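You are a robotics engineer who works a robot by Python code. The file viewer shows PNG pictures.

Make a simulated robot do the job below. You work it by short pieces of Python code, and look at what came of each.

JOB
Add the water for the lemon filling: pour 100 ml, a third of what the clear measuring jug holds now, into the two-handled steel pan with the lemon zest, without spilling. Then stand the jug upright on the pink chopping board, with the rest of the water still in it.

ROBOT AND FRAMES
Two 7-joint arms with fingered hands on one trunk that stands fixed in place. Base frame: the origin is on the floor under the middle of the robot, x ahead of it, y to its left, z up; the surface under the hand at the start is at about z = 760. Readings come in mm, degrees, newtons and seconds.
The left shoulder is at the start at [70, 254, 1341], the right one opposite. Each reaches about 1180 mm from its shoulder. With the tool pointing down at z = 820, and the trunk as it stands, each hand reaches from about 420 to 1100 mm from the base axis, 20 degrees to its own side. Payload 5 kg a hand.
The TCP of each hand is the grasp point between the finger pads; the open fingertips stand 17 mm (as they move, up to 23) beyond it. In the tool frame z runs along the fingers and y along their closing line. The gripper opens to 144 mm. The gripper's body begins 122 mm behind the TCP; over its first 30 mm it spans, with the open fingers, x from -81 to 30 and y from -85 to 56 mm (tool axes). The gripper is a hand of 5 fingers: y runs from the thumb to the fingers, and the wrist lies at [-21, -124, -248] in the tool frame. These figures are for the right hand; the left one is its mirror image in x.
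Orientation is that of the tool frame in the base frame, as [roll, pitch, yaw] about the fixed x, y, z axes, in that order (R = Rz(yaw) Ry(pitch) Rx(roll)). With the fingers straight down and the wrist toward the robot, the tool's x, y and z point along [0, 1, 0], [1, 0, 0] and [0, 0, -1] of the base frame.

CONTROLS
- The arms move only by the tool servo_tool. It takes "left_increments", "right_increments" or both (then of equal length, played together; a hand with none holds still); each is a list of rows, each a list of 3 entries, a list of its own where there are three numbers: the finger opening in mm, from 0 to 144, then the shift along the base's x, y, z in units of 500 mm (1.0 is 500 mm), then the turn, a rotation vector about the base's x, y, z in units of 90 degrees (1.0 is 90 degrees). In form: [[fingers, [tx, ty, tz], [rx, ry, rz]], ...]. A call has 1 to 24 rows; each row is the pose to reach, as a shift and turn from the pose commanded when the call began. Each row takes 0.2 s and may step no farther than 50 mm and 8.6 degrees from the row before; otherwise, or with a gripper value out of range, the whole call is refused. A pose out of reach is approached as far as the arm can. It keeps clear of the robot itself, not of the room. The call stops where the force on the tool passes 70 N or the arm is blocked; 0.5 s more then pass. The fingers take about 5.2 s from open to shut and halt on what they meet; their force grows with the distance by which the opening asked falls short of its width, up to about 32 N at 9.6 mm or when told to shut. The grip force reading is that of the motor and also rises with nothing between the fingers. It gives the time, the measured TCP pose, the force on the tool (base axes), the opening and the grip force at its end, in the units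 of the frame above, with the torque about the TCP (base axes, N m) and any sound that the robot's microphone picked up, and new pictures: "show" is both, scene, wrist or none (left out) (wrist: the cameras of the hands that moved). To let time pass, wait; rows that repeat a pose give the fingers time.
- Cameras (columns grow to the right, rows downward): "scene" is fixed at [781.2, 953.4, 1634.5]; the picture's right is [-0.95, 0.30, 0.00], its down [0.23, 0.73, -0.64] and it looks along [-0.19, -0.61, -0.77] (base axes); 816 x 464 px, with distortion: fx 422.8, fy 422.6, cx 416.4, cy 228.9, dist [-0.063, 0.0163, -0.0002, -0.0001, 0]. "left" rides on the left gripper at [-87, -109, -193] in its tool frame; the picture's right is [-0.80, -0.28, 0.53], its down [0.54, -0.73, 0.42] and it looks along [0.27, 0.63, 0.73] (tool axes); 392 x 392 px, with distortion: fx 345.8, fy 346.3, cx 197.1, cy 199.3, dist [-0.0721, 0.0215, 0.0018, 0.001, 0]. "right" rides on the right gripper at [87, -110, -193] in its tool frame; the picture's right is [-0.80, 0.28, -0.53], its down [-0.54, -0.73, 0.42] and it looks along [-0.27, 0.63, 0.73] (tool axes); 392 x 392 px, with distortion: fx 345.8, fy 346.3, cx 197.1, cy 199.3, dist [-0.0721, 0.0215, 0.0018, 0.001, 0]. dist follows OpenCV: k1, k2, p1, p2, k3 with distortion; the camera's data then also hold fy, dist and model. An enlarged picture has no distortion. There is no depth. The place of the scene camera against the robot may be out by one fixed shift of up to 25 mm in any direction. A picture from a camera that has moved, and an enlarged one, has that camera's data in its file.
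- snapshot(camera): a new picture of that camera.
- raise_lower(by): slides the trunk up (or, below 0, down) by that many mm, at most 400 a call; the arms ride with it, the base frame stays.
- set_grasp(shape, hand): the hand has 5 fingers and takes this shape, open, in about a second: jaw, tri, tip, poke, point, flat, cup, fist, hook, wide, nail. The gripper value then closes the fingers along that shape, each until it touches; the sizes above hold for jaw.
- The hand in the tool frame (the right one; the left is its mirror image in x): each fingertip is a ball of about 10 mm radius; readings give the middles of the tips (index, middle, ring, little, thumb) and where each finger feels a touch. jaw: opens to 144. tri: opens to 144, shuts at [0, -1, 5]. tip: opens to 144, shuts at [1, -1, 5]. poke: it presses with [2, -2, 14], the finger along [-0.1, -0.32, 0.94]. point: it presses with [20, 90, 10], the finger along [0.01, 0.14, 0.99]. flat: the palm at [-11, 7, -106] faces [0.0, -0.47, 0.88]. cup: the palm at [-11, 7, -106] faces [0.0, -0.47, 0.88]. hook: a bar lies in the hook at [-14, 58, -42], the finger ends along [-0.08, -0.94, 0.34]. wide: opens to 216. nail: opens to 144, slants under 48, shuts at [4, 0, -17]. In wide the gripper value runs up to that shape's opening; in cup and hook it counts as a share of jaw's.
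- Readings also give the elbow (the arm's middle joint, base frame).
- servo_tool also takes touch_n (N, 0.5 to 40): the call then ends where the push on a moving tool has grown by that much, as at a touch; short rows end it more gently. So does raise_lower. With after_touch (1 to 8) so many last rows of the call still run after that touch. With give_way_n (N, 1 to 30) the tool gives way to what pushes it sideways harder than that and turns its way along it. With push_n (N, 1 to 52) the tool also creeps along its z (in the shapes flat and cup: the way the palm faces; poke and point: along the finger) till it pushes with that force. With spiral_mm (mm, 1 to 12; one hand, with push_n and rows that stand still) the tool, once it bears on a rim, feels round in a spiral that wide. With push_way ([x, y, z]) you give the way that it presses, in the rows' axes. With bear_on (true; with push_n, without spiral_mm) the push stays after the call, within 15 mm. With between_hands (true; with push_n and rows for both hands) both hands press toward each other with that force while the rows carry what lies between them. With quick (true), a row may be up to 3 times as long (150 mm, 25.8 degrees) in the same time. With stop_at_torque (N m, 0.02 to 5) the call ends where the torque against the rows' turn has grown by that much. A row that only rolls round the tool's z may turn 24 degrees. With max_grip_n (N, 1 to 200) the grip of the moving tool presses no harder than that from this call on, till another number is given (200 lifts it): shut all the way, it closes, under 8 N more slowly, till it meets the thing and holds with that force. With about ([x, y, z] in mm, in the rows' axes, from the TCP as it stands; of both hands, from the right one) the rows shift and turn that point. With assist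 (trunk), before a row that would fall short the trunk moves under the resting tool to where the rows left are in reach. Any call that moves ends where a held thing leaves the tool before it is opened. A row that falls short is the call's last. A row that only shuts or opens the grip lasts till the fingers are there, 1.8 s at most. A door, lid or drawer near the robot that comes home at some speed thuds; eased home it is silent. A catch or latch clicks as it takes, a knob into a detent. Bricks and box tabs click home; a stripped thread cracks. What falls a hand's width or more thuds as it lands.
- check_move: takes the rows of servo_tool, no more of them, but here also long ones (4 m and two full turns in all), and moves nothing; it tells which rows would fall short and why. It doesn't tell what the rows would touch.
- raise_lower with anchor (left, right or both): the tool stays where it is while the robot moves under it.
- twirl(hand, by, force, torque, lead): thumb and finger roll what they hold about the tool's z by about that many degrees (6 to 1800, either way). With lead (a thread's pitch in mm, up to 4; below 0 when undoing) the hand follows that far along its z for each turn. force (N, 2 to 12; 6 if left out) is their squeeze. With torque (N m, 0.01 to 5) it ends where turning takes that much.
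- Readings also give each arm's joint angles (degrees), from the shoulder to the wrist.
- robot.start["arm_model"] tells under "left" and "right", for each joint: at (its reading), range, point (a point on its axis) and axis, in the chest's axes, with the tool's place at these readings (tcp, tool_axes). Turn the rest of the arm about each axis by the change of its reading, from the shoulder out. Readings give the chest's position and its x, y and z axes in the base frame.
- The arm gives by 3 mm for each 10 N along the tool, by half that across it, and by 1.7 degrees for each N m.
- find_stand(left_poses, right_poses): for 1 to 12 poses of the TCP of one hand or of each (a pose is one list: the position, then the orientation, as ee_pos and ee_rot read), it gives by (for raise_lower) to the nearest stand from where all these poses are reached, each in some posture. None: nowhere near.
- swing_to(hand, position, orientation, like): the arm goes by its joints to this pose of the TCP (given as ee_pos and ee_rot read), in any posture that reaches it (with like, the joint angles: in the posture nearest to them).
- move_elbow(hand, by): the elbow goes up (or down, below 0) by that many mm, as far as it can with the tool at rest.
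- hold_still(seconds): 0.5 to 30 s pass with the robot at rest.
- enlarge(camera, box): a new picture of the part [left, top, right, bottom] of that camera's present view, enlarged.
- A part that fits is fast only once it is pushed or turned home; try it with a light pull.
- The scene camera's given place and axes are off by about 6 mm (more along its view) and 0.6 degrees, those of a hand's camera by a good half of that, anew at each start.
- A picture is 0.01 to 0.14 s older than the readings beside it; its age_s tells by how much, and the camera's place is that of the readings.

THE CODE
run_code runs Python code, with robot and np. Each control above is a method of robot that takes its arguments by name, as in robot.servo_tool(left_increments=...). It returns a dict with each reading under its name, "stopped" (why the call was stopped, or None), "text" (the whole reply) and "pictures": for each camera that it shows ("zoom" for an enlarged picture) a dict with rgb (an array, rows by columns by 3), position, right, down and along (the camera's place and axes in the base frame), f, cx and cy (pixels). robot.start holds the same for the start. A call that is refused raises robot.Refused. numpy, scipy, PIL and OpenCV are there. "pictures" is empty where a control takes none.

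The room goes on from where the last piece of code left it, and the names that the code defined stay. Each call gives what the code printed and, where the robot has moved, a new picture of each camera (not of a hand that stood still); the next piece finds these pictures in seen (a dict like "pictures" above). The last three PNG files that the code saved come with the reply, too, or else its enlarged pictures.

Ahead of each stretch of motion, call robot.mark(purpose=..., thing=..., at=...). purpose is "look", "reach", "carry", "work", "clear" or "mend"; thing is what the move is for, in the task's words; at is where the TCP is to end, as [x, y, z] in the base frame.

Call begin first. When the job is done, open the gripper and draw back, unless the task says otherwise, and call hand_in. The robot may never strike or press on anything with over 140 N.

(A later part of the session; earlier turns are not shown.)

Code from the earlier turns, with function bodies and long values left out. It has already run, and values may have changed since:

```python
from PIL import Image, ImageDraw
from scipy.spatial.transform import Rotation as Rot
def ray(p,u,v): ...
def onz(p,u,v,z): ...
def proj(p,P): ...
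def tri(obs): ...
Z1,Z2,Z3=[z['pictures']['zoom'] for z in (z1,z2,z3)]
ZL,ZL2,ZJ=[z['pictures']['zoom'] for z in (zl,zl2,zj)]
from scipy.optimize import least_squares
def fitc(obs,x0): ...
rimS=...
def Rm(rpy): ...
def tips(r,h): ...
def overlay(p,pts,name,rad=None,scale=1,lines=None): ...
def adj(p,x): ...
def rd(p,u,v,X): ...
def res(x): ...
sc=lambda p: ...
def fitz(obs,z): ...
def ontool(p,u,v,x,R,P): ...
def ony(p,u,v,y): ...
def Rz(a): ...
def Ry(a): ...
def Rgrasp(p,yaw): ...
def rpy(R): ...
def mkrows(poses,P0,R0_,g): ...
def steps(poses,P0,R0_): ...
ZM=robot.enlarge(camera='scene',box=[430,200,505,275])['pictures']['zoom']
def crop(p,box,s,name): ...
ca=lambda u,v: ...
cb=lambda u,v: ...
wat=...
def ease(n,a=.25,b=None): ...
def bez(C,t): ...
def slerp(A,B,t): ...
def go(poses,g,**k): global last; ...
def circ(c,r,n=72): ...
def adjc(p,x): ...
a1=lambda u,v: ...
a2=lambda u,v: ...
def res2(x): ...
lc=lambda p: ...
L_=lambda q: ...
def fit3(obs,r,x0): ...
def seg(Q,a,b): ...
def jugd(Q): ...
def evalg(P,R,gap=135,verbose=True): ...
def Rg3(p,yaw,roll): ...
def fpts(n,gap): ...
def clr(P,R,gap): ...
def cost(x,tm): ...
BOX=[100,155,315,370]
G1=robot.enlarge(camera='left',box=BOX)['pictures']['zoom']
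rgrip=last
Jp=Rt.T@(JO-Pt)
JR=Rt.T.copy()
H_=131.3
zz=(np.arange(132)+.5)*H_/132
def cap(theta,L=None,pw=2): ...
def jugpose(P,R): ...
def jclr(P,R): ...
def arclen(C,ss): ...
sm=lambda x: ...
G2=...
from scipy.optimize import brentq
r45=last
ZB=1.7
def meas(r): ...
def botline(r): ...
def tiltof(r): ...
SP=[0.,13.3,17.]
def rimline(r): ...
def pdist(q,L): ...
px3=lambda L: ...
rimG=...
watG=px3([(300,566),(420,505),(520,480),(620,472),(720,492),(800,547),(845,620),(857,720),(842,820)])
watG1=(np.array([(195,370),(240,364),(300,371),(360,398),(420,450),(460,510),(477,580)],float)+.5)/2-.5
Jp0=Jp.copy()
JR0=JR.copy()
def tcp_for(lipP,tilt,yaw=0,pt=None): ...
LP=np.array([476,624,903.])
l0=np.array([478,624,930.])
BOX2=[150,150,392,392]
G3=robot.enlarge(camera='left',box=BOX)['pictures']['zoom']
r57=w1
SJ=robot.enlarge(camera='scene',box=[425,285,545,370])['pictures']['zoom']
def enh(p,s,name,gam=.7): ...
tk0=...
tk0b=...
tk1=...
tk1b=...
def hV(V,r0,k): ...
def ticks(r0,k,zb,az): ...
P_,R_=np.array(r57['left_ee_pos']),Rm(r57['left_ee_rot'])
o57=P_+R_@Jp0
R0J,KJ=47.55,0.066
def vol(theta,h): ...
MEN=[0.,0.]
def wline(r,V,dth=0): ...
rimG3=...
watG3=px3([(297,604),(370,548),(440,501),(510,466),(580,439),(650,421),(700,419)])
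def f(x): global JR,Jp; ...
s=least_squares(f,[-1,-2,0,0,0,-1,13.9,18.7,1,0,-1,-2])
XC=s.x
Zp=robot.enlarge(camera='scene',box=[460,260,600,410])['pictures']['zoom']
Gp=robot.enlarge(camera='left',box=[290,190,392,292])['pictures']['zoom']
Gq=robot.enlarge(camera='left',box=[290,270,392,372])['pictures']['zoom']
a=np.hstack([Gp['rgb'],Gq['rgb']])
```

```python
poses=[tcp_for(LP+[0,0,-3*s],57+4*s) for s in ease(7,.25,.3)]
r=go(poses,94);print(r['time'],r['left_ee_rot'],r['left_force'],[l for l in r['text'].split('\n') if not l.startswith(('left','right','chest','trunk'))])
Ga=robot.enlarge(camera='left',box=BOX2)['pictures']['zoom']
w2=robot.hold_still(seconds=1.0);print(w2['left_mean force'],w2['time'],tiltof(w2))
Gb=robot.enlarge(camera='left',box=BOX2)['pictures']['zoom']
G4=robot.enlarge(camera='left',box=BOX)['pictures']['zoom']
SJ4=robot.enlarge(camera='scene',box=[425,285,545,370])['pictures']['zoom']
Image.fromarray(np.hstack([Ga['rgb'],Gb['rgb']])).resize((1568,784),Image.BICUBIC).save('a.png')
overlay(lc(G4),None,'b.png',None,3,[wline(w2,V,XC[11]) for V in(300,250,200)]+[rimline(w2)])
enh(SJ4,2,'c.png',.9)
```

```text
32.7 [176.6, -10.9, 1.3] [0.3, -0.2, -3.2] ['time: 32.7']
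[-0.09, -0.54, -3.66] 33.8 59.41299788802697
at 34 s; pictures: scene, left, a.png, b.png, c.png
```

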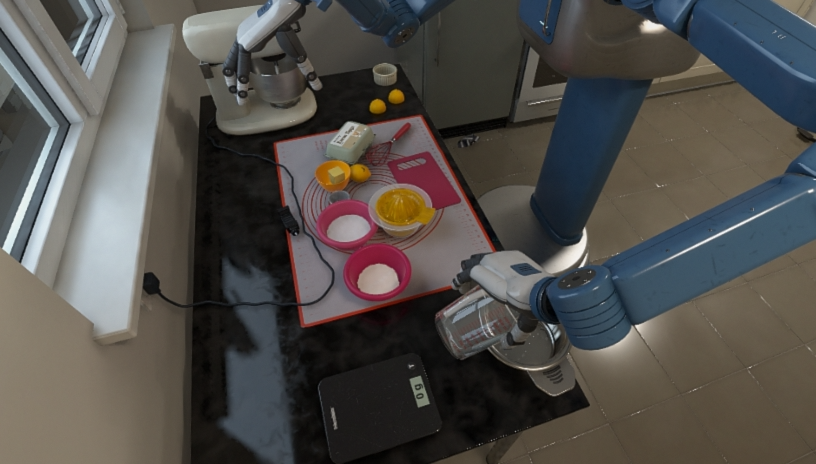

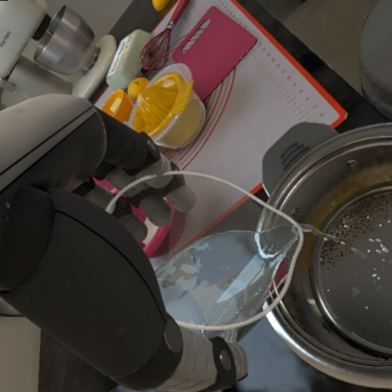

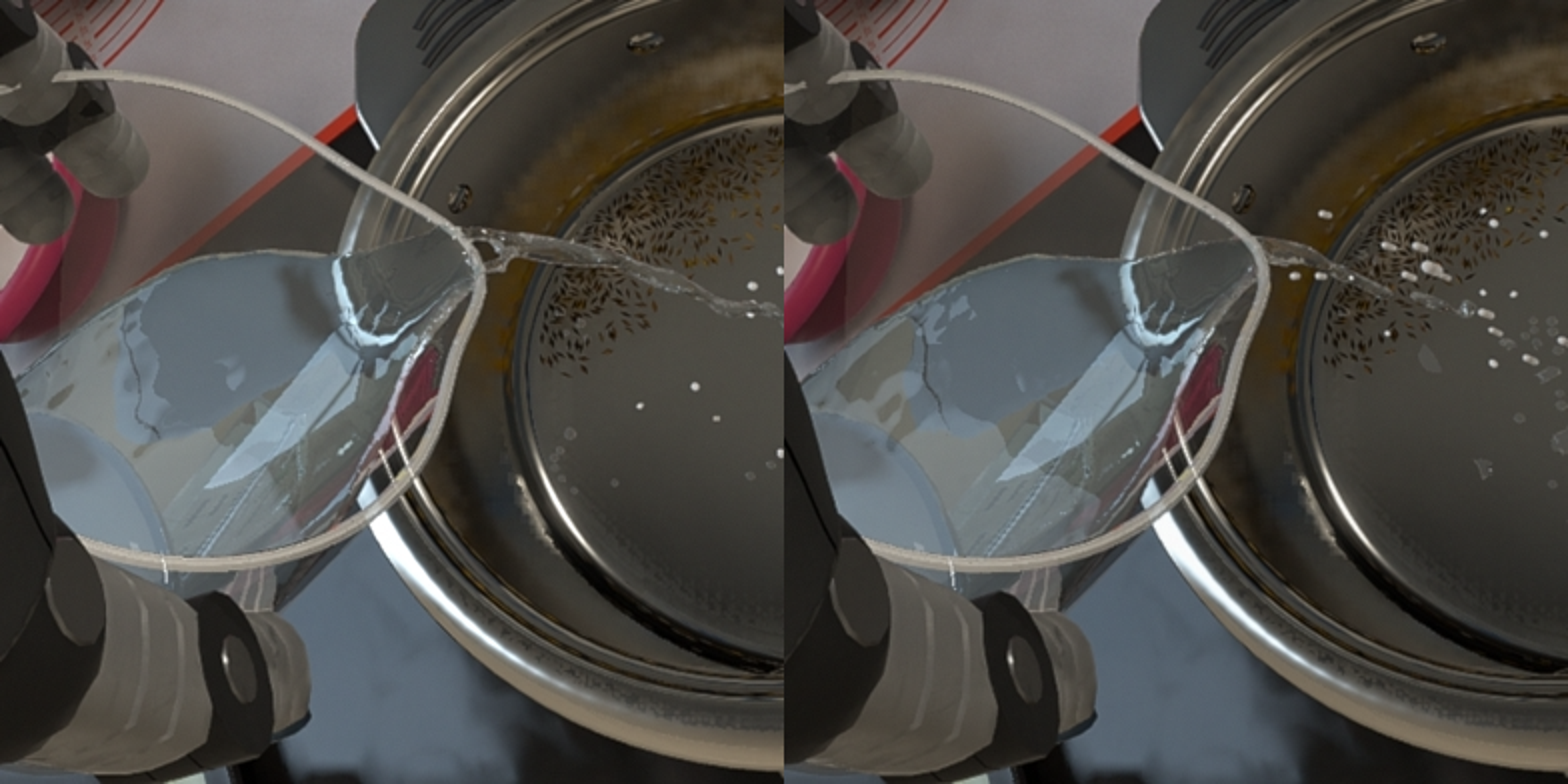

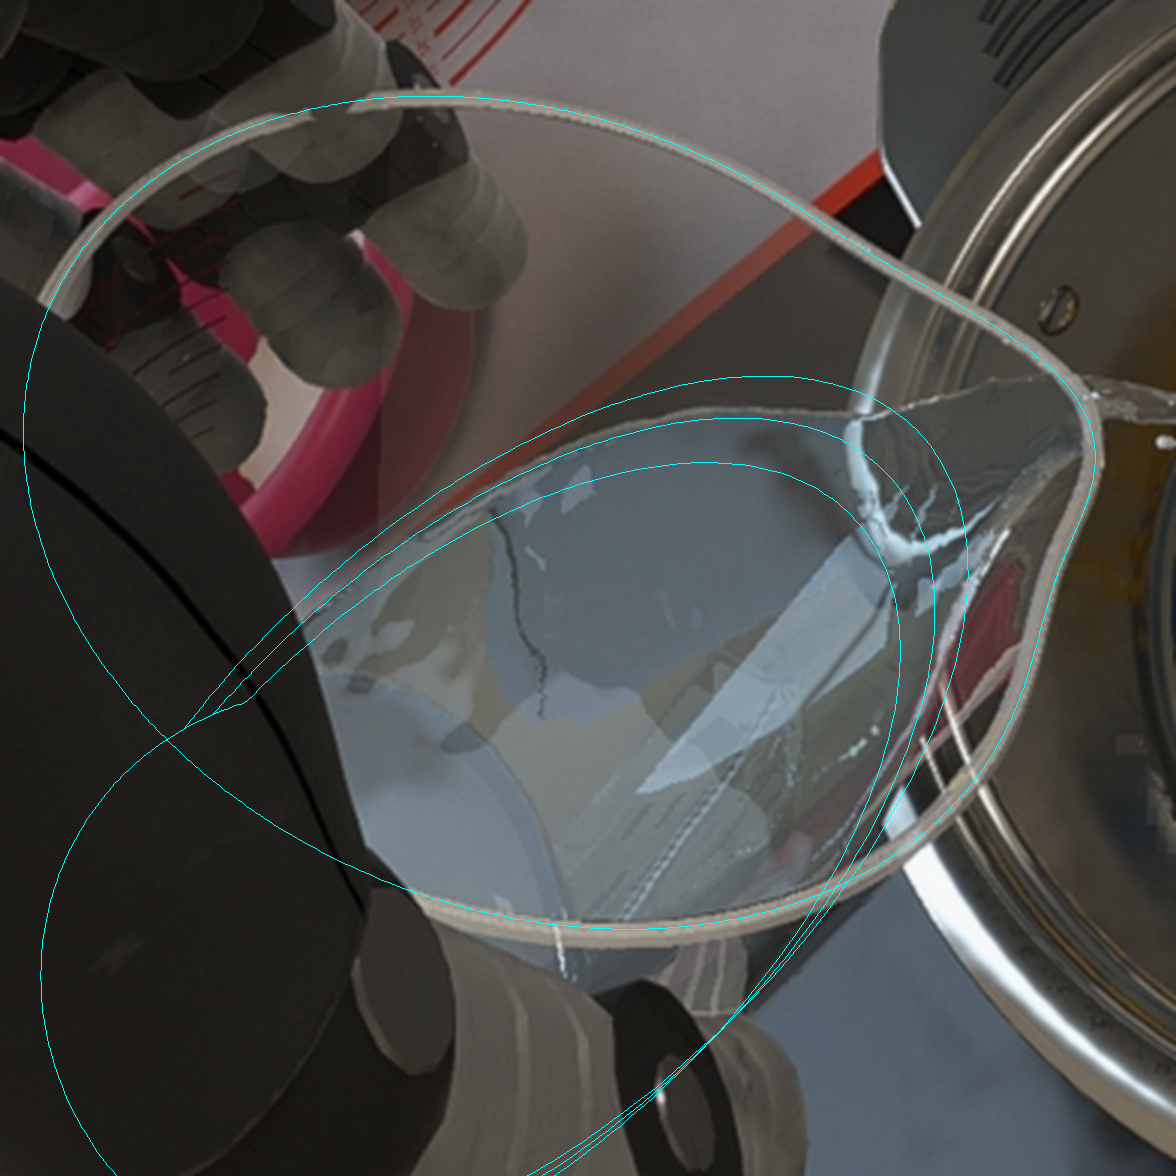

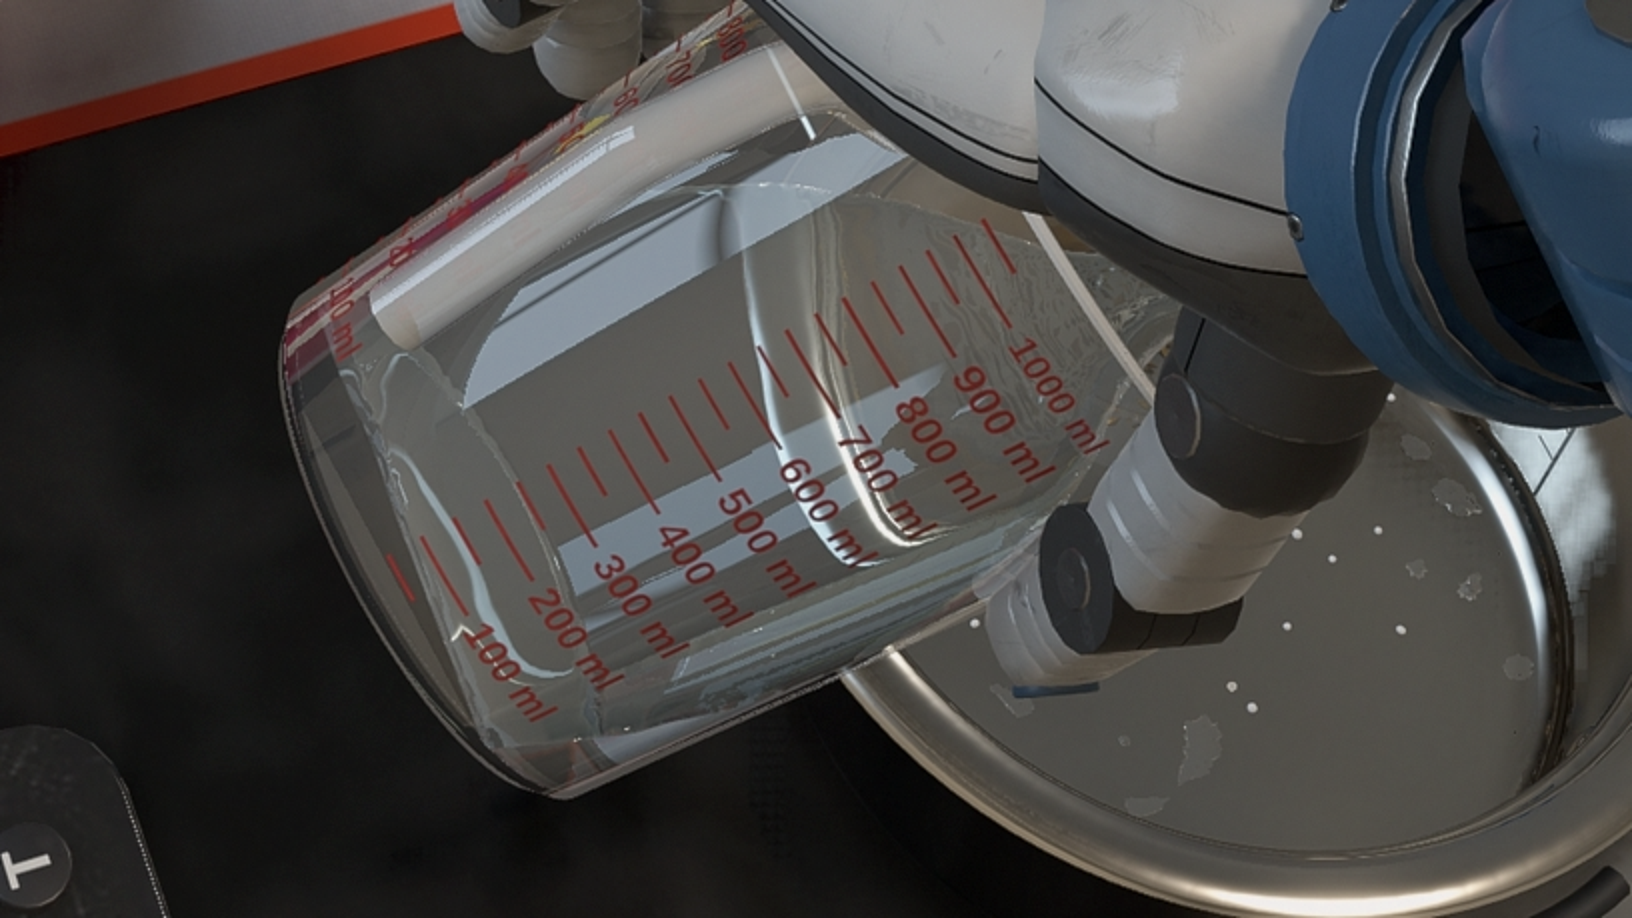

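```python
def ony(p,u,v,y):
    o,d=ray(p,u,v);return o+d*(y-o[1])/d[1]
print('stream',[ony(lc(Ga),u/2,v/2,623) for u,v in [(480,250),(560,248),(640,272),(720,300),(780,312)]])
w3=robot.hold_still(seconds=2.0);print(w3['left_mean force'],w3['time'],tiltof(w3))
Gb=robot.enlarge(camera='left',box=BOX2)['pictures']['zoom']
G5=robot.enlarge(camera='left',box=BOX)['pictures']['zoom']
SJ5=robot.enlarge(camera='scene',box=[425,285,545,370])['pictures']['zoom']
enh(Gb,2,'a.png',.8)
overlay(lc(G5),None,'b.png',None,3,[wline(w3,V,XC[11]) for V in(300,200)])
enh(SJ5,2,'c.png',.9)
```

```text
stream [array([470.7, 623. , 905.6]), array([460.4, 623. , 887.8]), array([454.3, 623. , 858.5]), array([448., 623., 823.]), array([440.9, 623. , 797.5])]
[0.01, 0.03, -3.59] 38.7 59.41299788802697
at 39 s; pictures: scene, a.png, b.png, c.png
```

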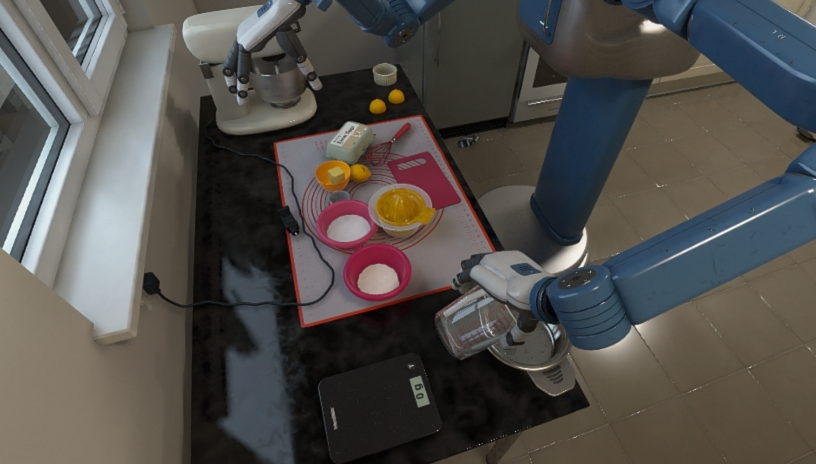

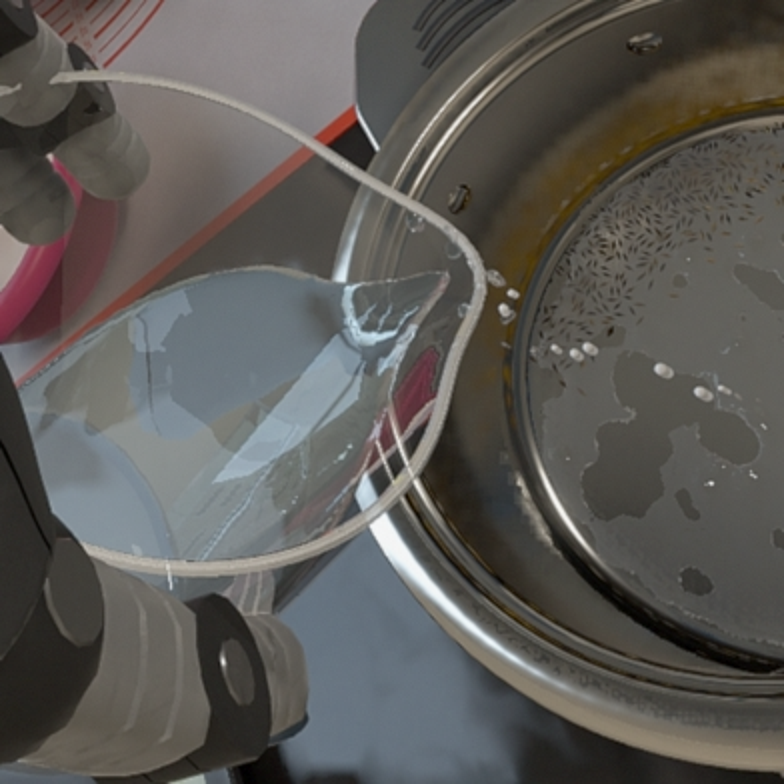

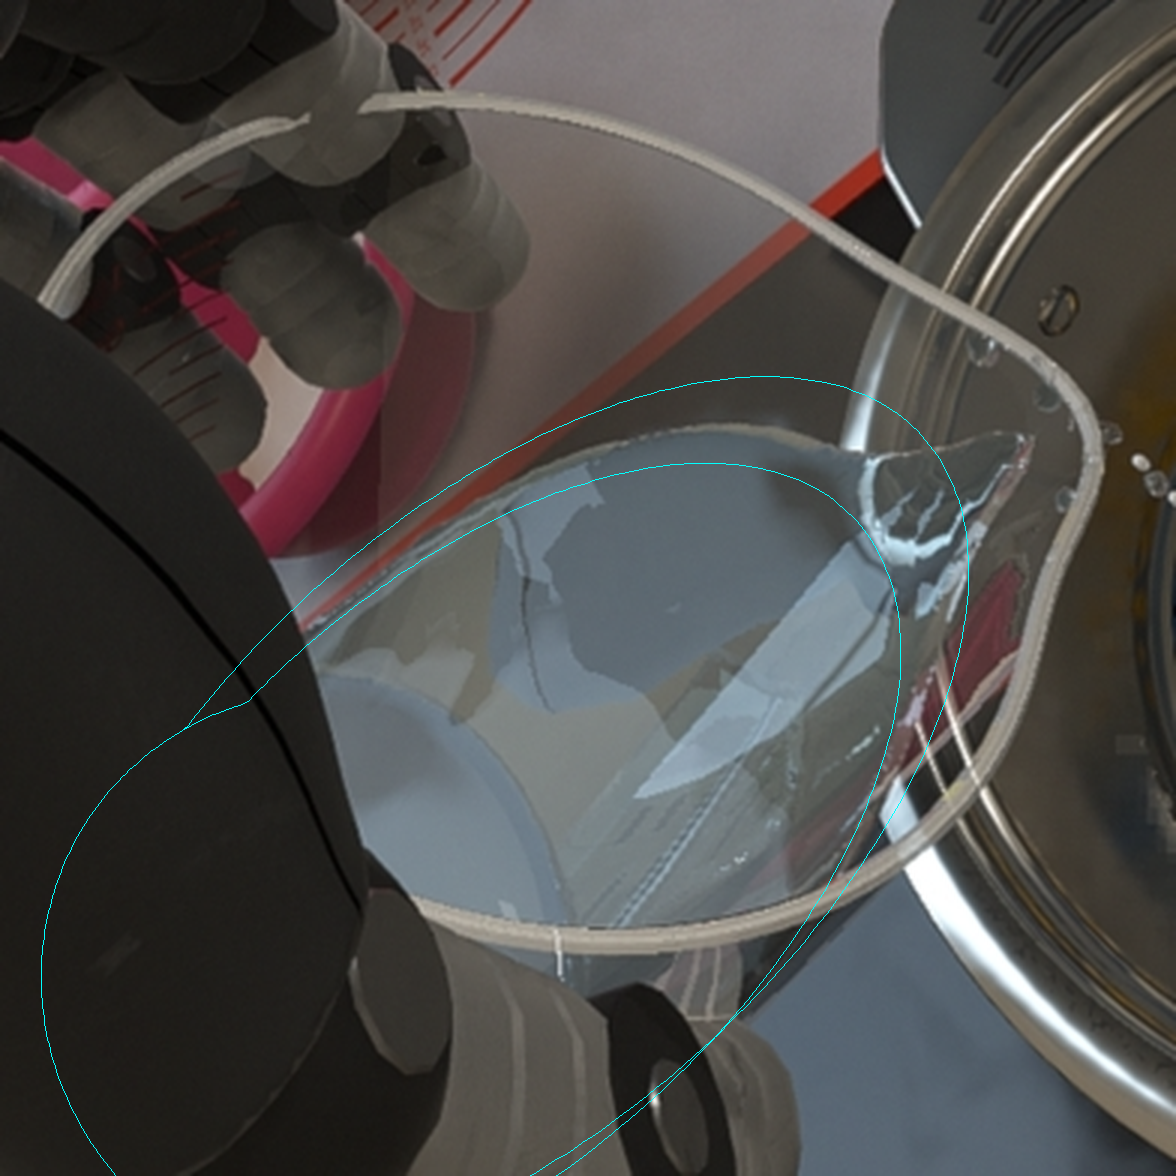

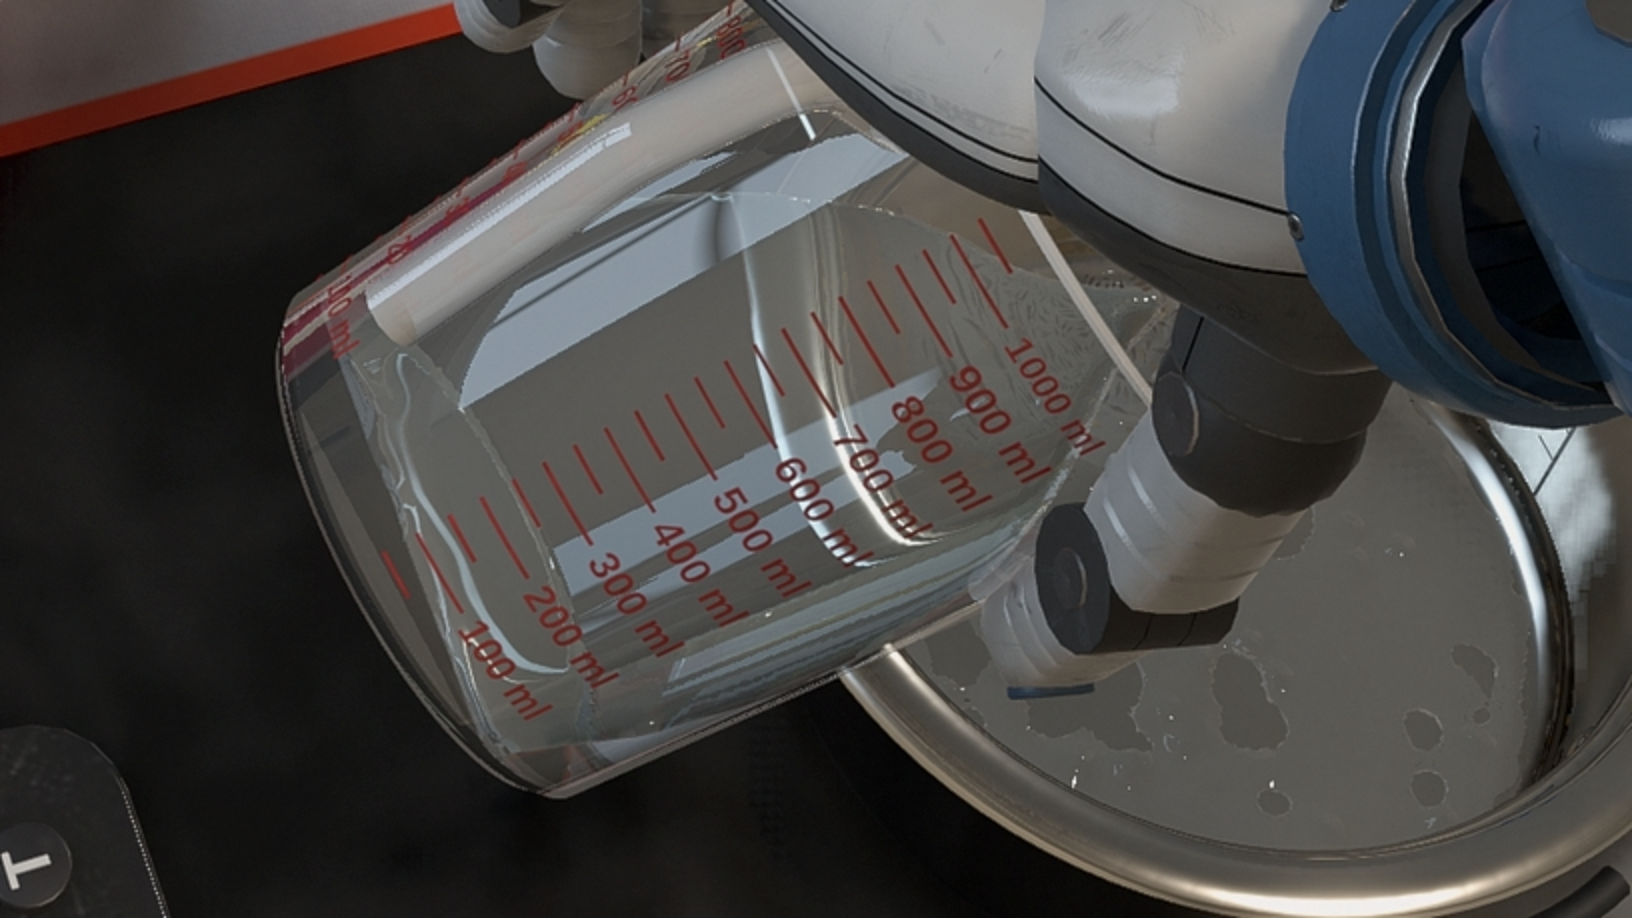

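```python
W=[robot.hold_still(seconds=2.0) for _ in range(4)]
for w in W:print(w['time'],w['left_mean force'],w['right_mean force'],w['left_torque'])
w4=W[-1]
G6=robot.enlarge(camera='left',box=BOX)['pictures']['zoom']
Gb=robot.enlarge(camera='left',box=BOX2)['pictures']['zoom']
def Vpts(G,r,pts,dth):
    Vs=np.arange(150,341,10.);D=np.array([[pdist(q,L) for q in pts] for L in [proj(lc(G),wline(r,V,dth)) for V in Vs]])
    return np.array([np.interp(0,d*np.sign(d[-1]-d[0]),Vs) for d in D.T])
watG5=px3([(305,624),(370,570),(440,521),(510,480),(580,451),(650,432),(720,423)])
print(Vpts(G3,r57,watG3,XC[11]),Vpts(G5,w3,watG5,XC[11]),Vpts(G2,r45,watG,XC[10]),Vpts(G1,rgrip,watG1,0))
enh(Gb,2,'a.png',.8);enh(G6,3,'b.png')
```

```text
43.7 [-0.01, 0.06, -3.31] [-0.16, -0.09, -0.18] [0.02, 0.14, 0.0]
45.8 [0.17, 0.05, -3.32] [0.0, 0.05, 0.01] [-0.03, 0.13, -0.03]
47.8 [-0.01, 0.12, -3.38] [-0.07, -0.08, -0.03] [0.0, 0.16, 0.0]
49.8 [-0.16, 0.09, -3.48] [-0.19, -0.09, -0.02] [-0.04, 0.18, -0.03]
[281.9 281.4 288.3 289.5 292.6 296.5 293.3] [243.7 244.6 246.3 249.4 247.5 245.2 244.8] [315.6 309.  300.4 302.9 306.1 305.4 305.  295.  296.1] [295.4 306.3 314.3 311.2 304.7 306.5 296.6]
at 50 s; pictures: scene, a.png, b.png
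```

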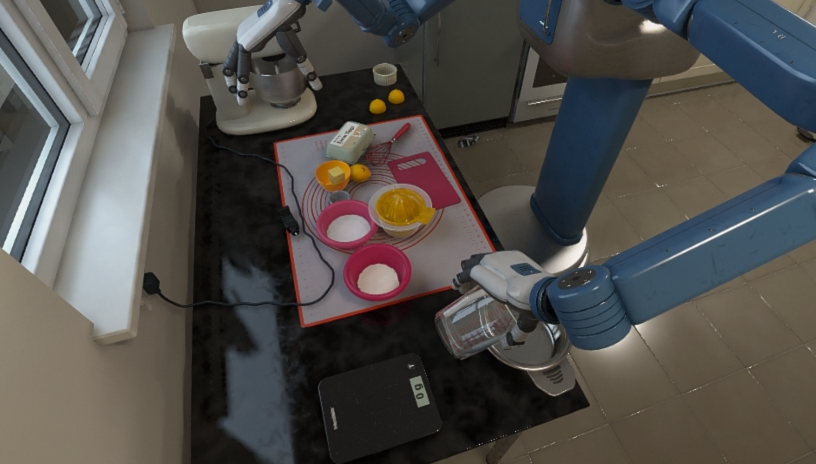

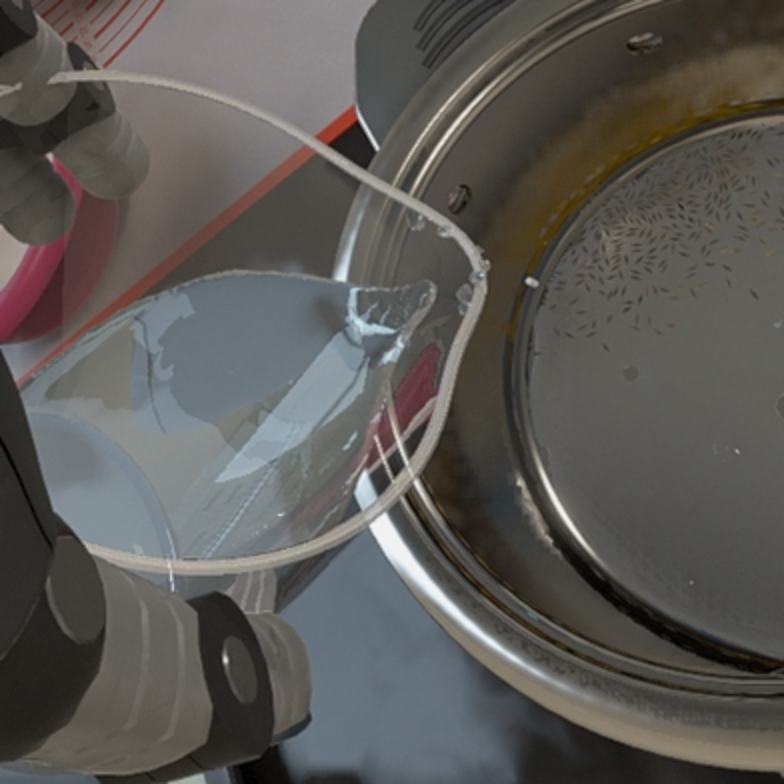

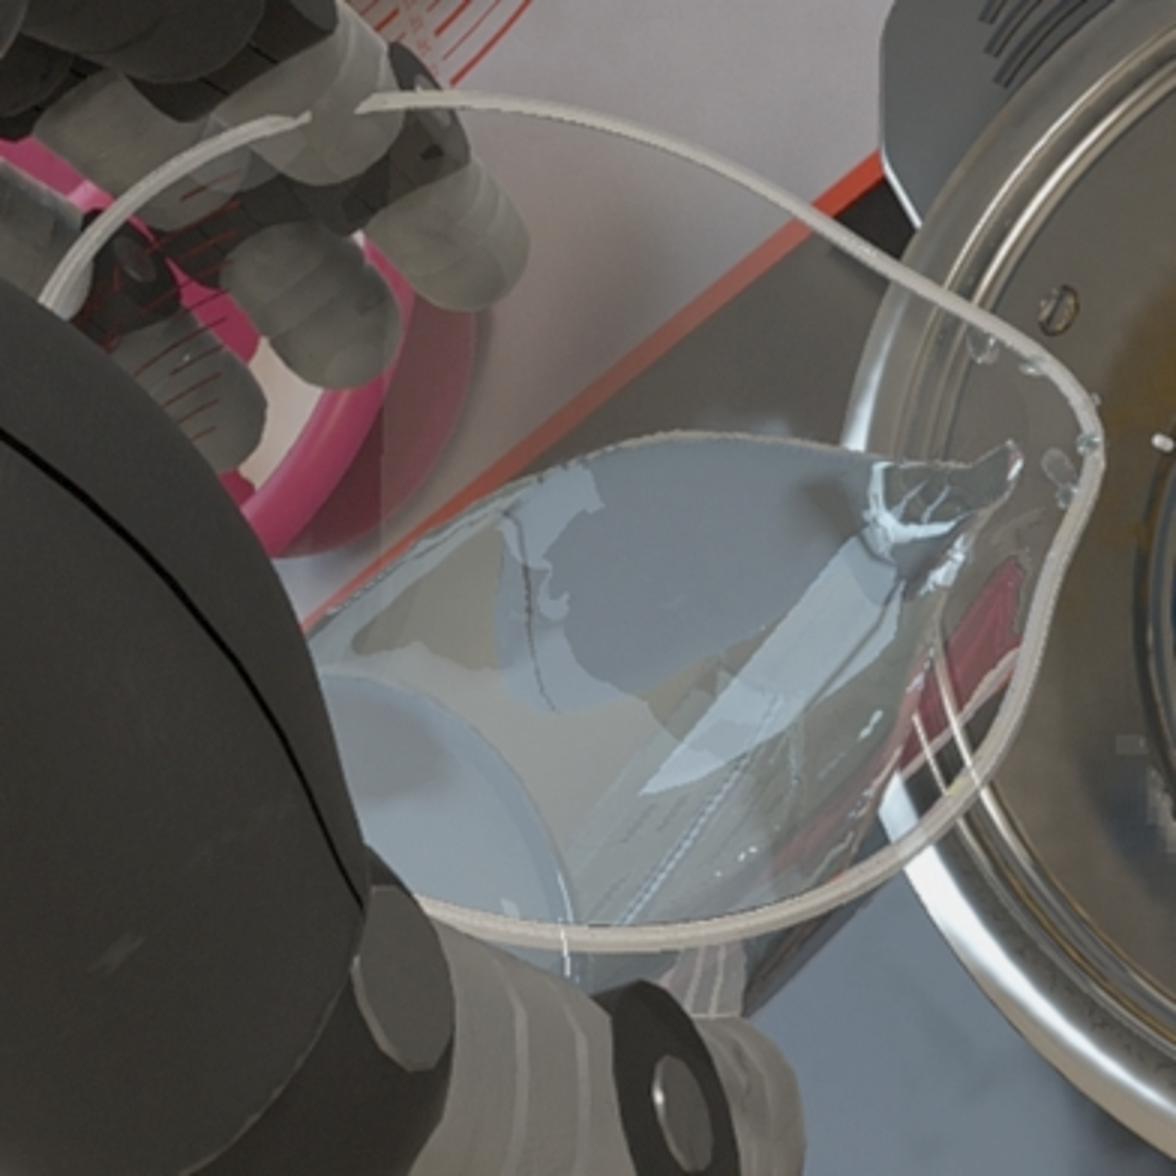

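```python
watG6=px3([(308,630),(370,577),(440,527),(510,486),(580,456),(650,436),(720,432)])
print(Vpts(G6,w4,watG6,XC[11]))
poses=[tcp_for(LP+[0,0,-3-7*s],61+3.6*s) for s in ease(7,.25,.3)]
print(jclr(*poses[-1]))
r=go(poses,94);print(r['time'],r['left_ee_rot'],r['left_force'])
Ga=robot.enlarge(camera='left',box=BOX2)['pictures']['zoom']
w5=robot.hold_still(seconds=3.0);print(w5['left_mean force'],w5['time'],tiltof(w5))
Gb=robot.enlarge(camera='left',box=BOX2)['pictures']['zoom']
G7=robot.enlarge(camera='left',box=BOX)['pictures']['zoom']
SJ7=robot.enlarge(camera='scene',box=[425,285,545,370])['pictures']['zoom']
Image.fromarray(np.hstack([Ga['rgb'],Gb['rgb']])).resize((1568,784),Image.BICUBIC).save('a.png')
enh(G7,3,'b.png');enh(SJ7,2,'c.png',.9)
for V in (180,190,200,210):
    L=(proj(lc(G7),wline(w5,V,XC[11]))+.5)*3;L=L[180:330];L=L[(L[:,1]<690)&(L[:,0]<800)];L=L[np.argsort(L[:,0])]
    print(V,np.interp([370,440,510,580,650,720],L[:,0],L[:,1]))
```

```text
[226.4 231.4 235.6 239.5 239.9 239.7 234.1]
[27, 139, 255]
54.6 [176.6, -14.6, 1.4] [0.1, 0.2, -2.7]
[0.01, -0.01, -3.1] 57.6 63.00632572230232
180 [605.9 554.8 512.8 480.  457.1 446.1]
190 [599.7 548.1 505.5 471.9 448.  435.7]
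200 [593.7 541.6 498.4 464.  439.3 425.7]
210 [587.8 535.2 491.4 456.4 430.8 416. ]
at 58 s; pictures: scene, left, a.png, b.png, c.png
```

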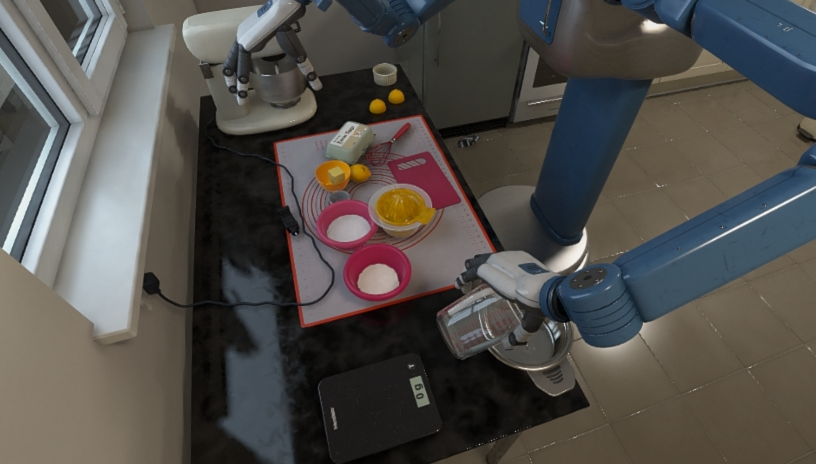

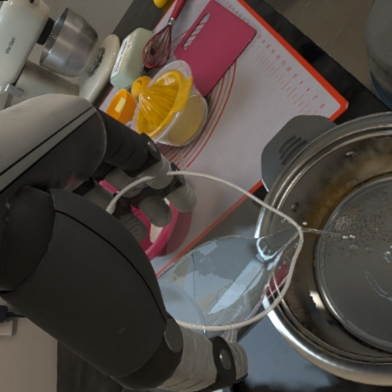

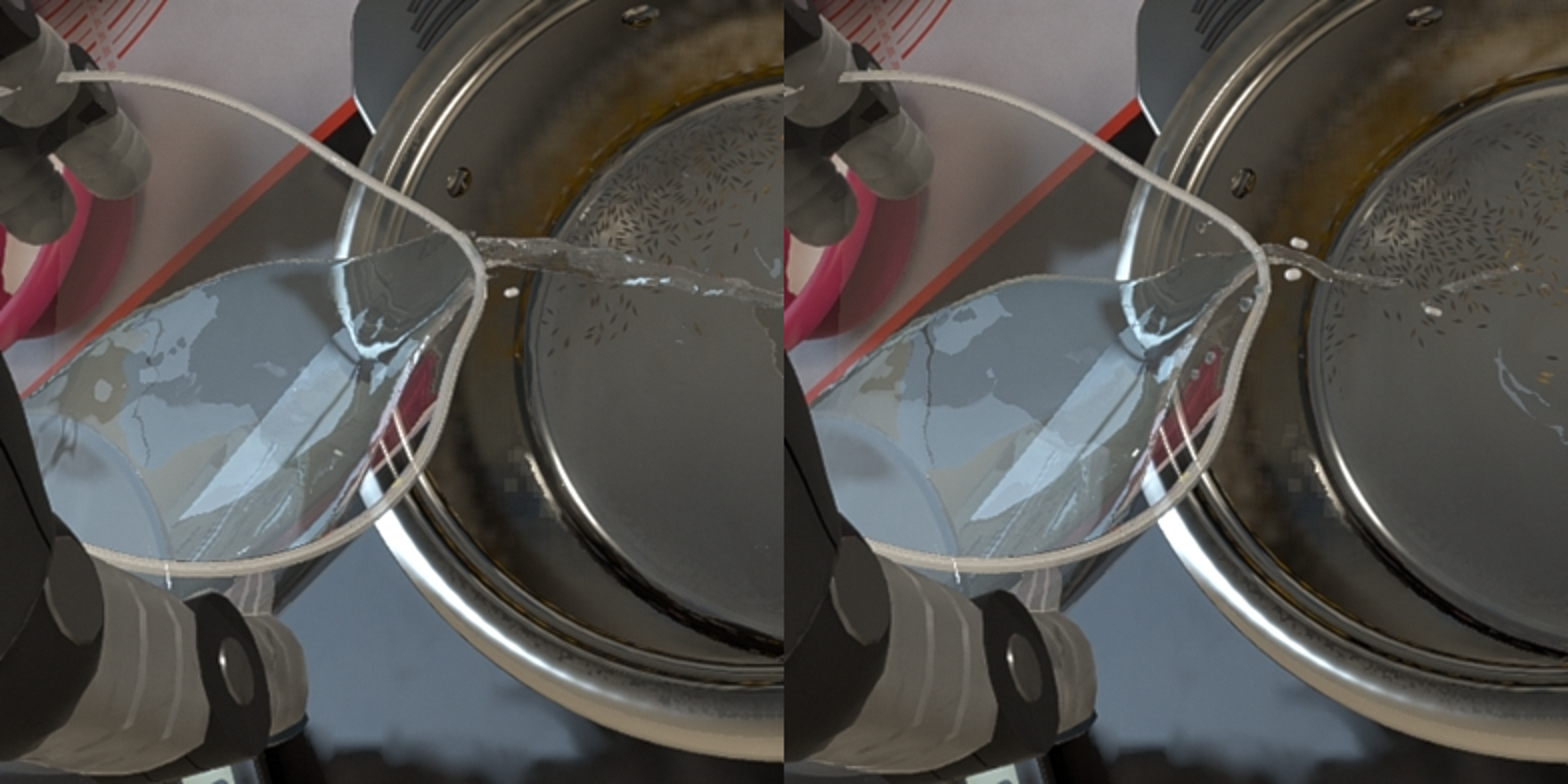

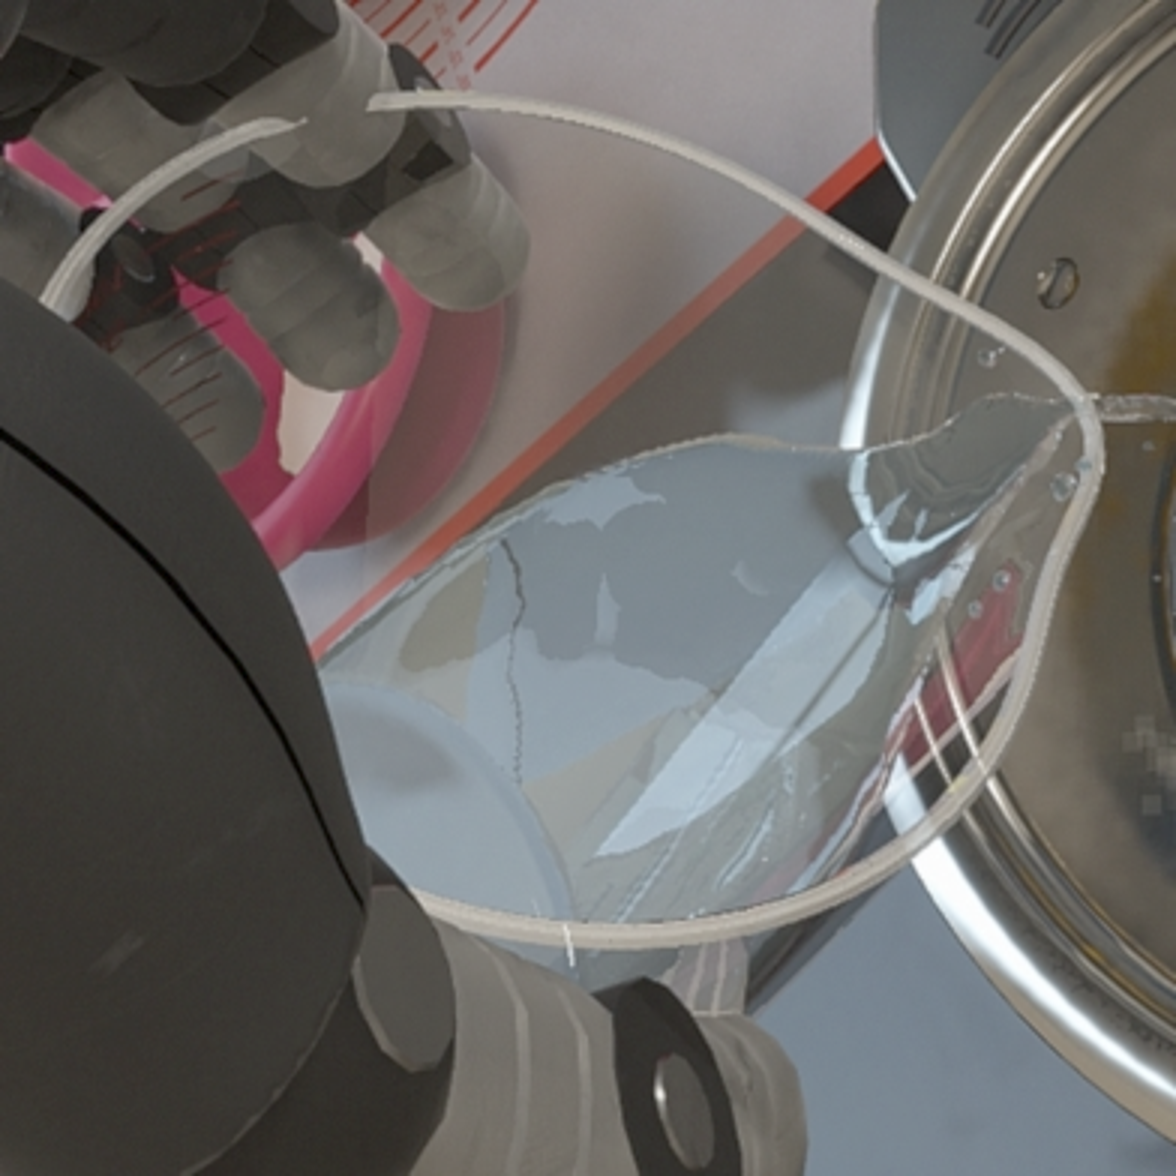

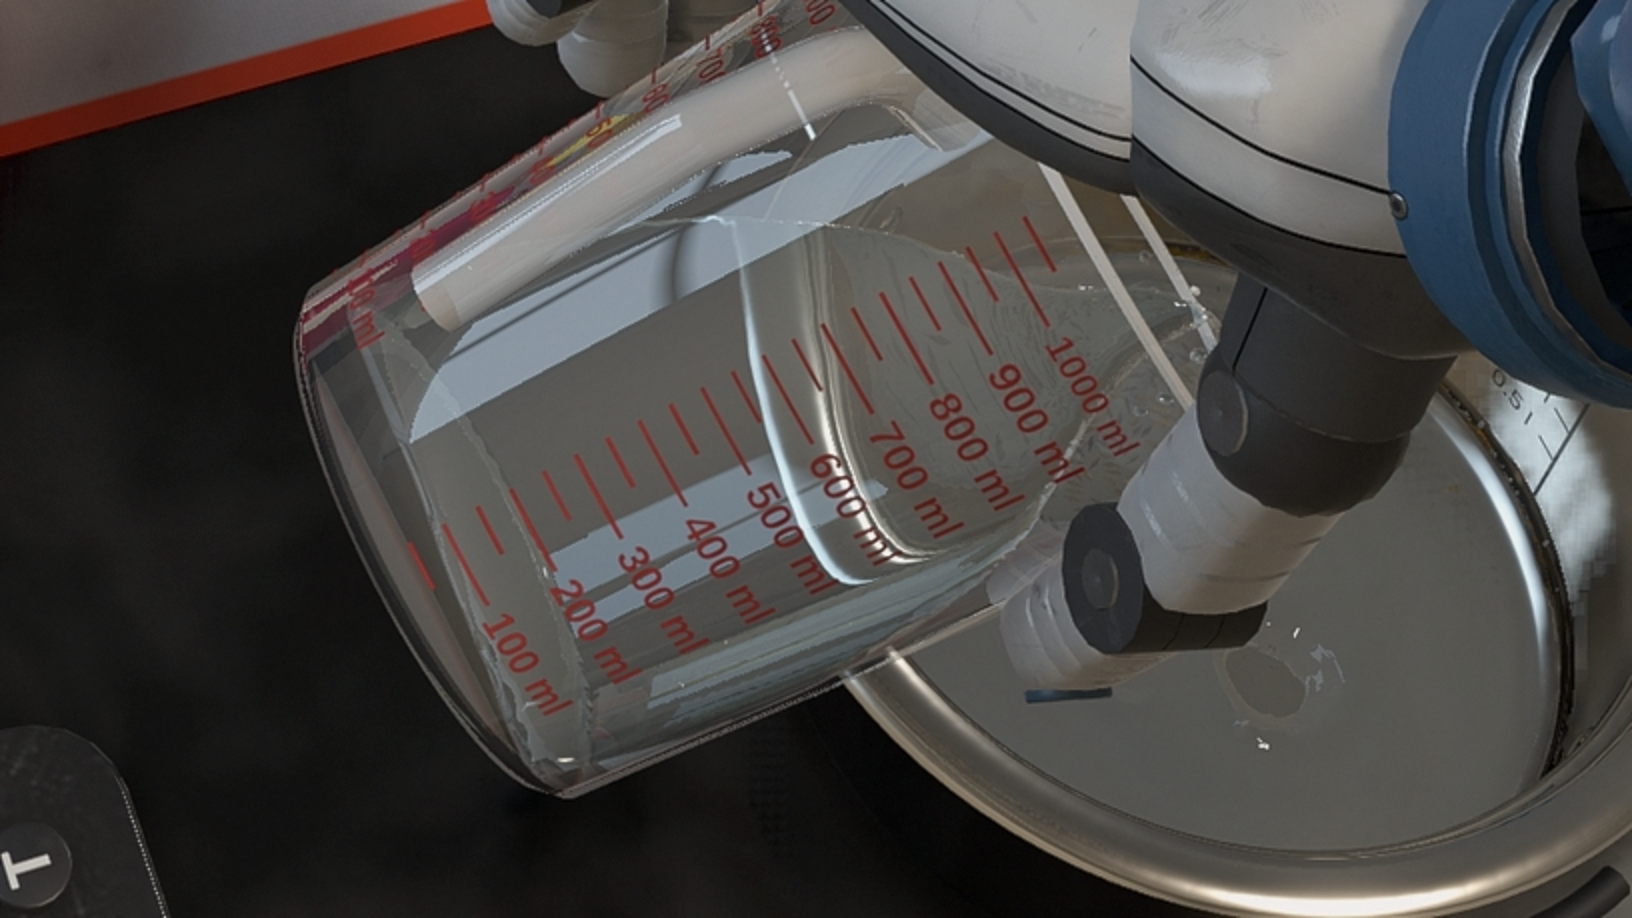

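```python
G8=robot.enlarge(camera='left',box=BOX)['pictures']['zoom']
la=LP+[0,0,-10]
poses=[tcp_for(la+(l0-la)*s,64.6-19.6*s) for s in ease(9,.25,.5)]
print([jclr(*q)[0] for q in poses])
robot.mark(purpose='work',thing='tip the jug back to end the pour',at=list(poses[-1][0]))
r=go(poses,94);print(r['time'],r['left_ee_pos'],r['left_ee_rot'],r['left_force'])
w6=robot.hold_still(seconds=5.0);print(w6['left_mean force'],w6['right_mean force'],w6['time'],tiltof(w6),tiltof(r45))
G9=robot.enlarge(camera='left',box=BOX)['pictures']['zoom']
Gb=robot.enlarge(camera='left',box=[230,180,392,392])['pictures']['zoom']
enh(G8,3,'a.png');enh(G9,3,'b.png');enh(Gb,3,'c.png')
for V in (180,190,200,210,220):
    L=(proj(lc(G9),wline(w6,V,XC[10]))+.5)*3;xm=L[:,0].max();L=L[180:330];L=L[(L[:,1]<690)];L=L[np.argsort(L[:,0])]
    print(V,np.interp([370,440,510,580,650,720],L[:,0],L[:,1]),xm)
```

```text
[27, 28, 29, 29, 28, 27, 27, 27, 27]
62.7 [547.1, 624.9, 956.0] [176.8, 5.0, 1.2] [0.2, -0.2, -2.3]
[0.08, -0.01, -2.71] [0.12, 0.05, -0.03] 67.7 43.408196754478354 43.20011987992964
180 [579.3 553.1 538.4 536.1 549.3 586.4] 799.541317292432
190 [574.  547.5 532.2 529.3 541.5 576.6] 804.3563511758882
200 [568.8 541.9 526.2 522.7 533.9 567.2] 809.0932664623768
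210 [563.7 536.5 520.4 516.2 526.5 558. ] 813.7597836119583
220 [558.7 531.2 514.6 509.8 519.3 549.2] 818.3627557161756
at 68 s; pictures: scene, left, a.png, b.png, c.png
```

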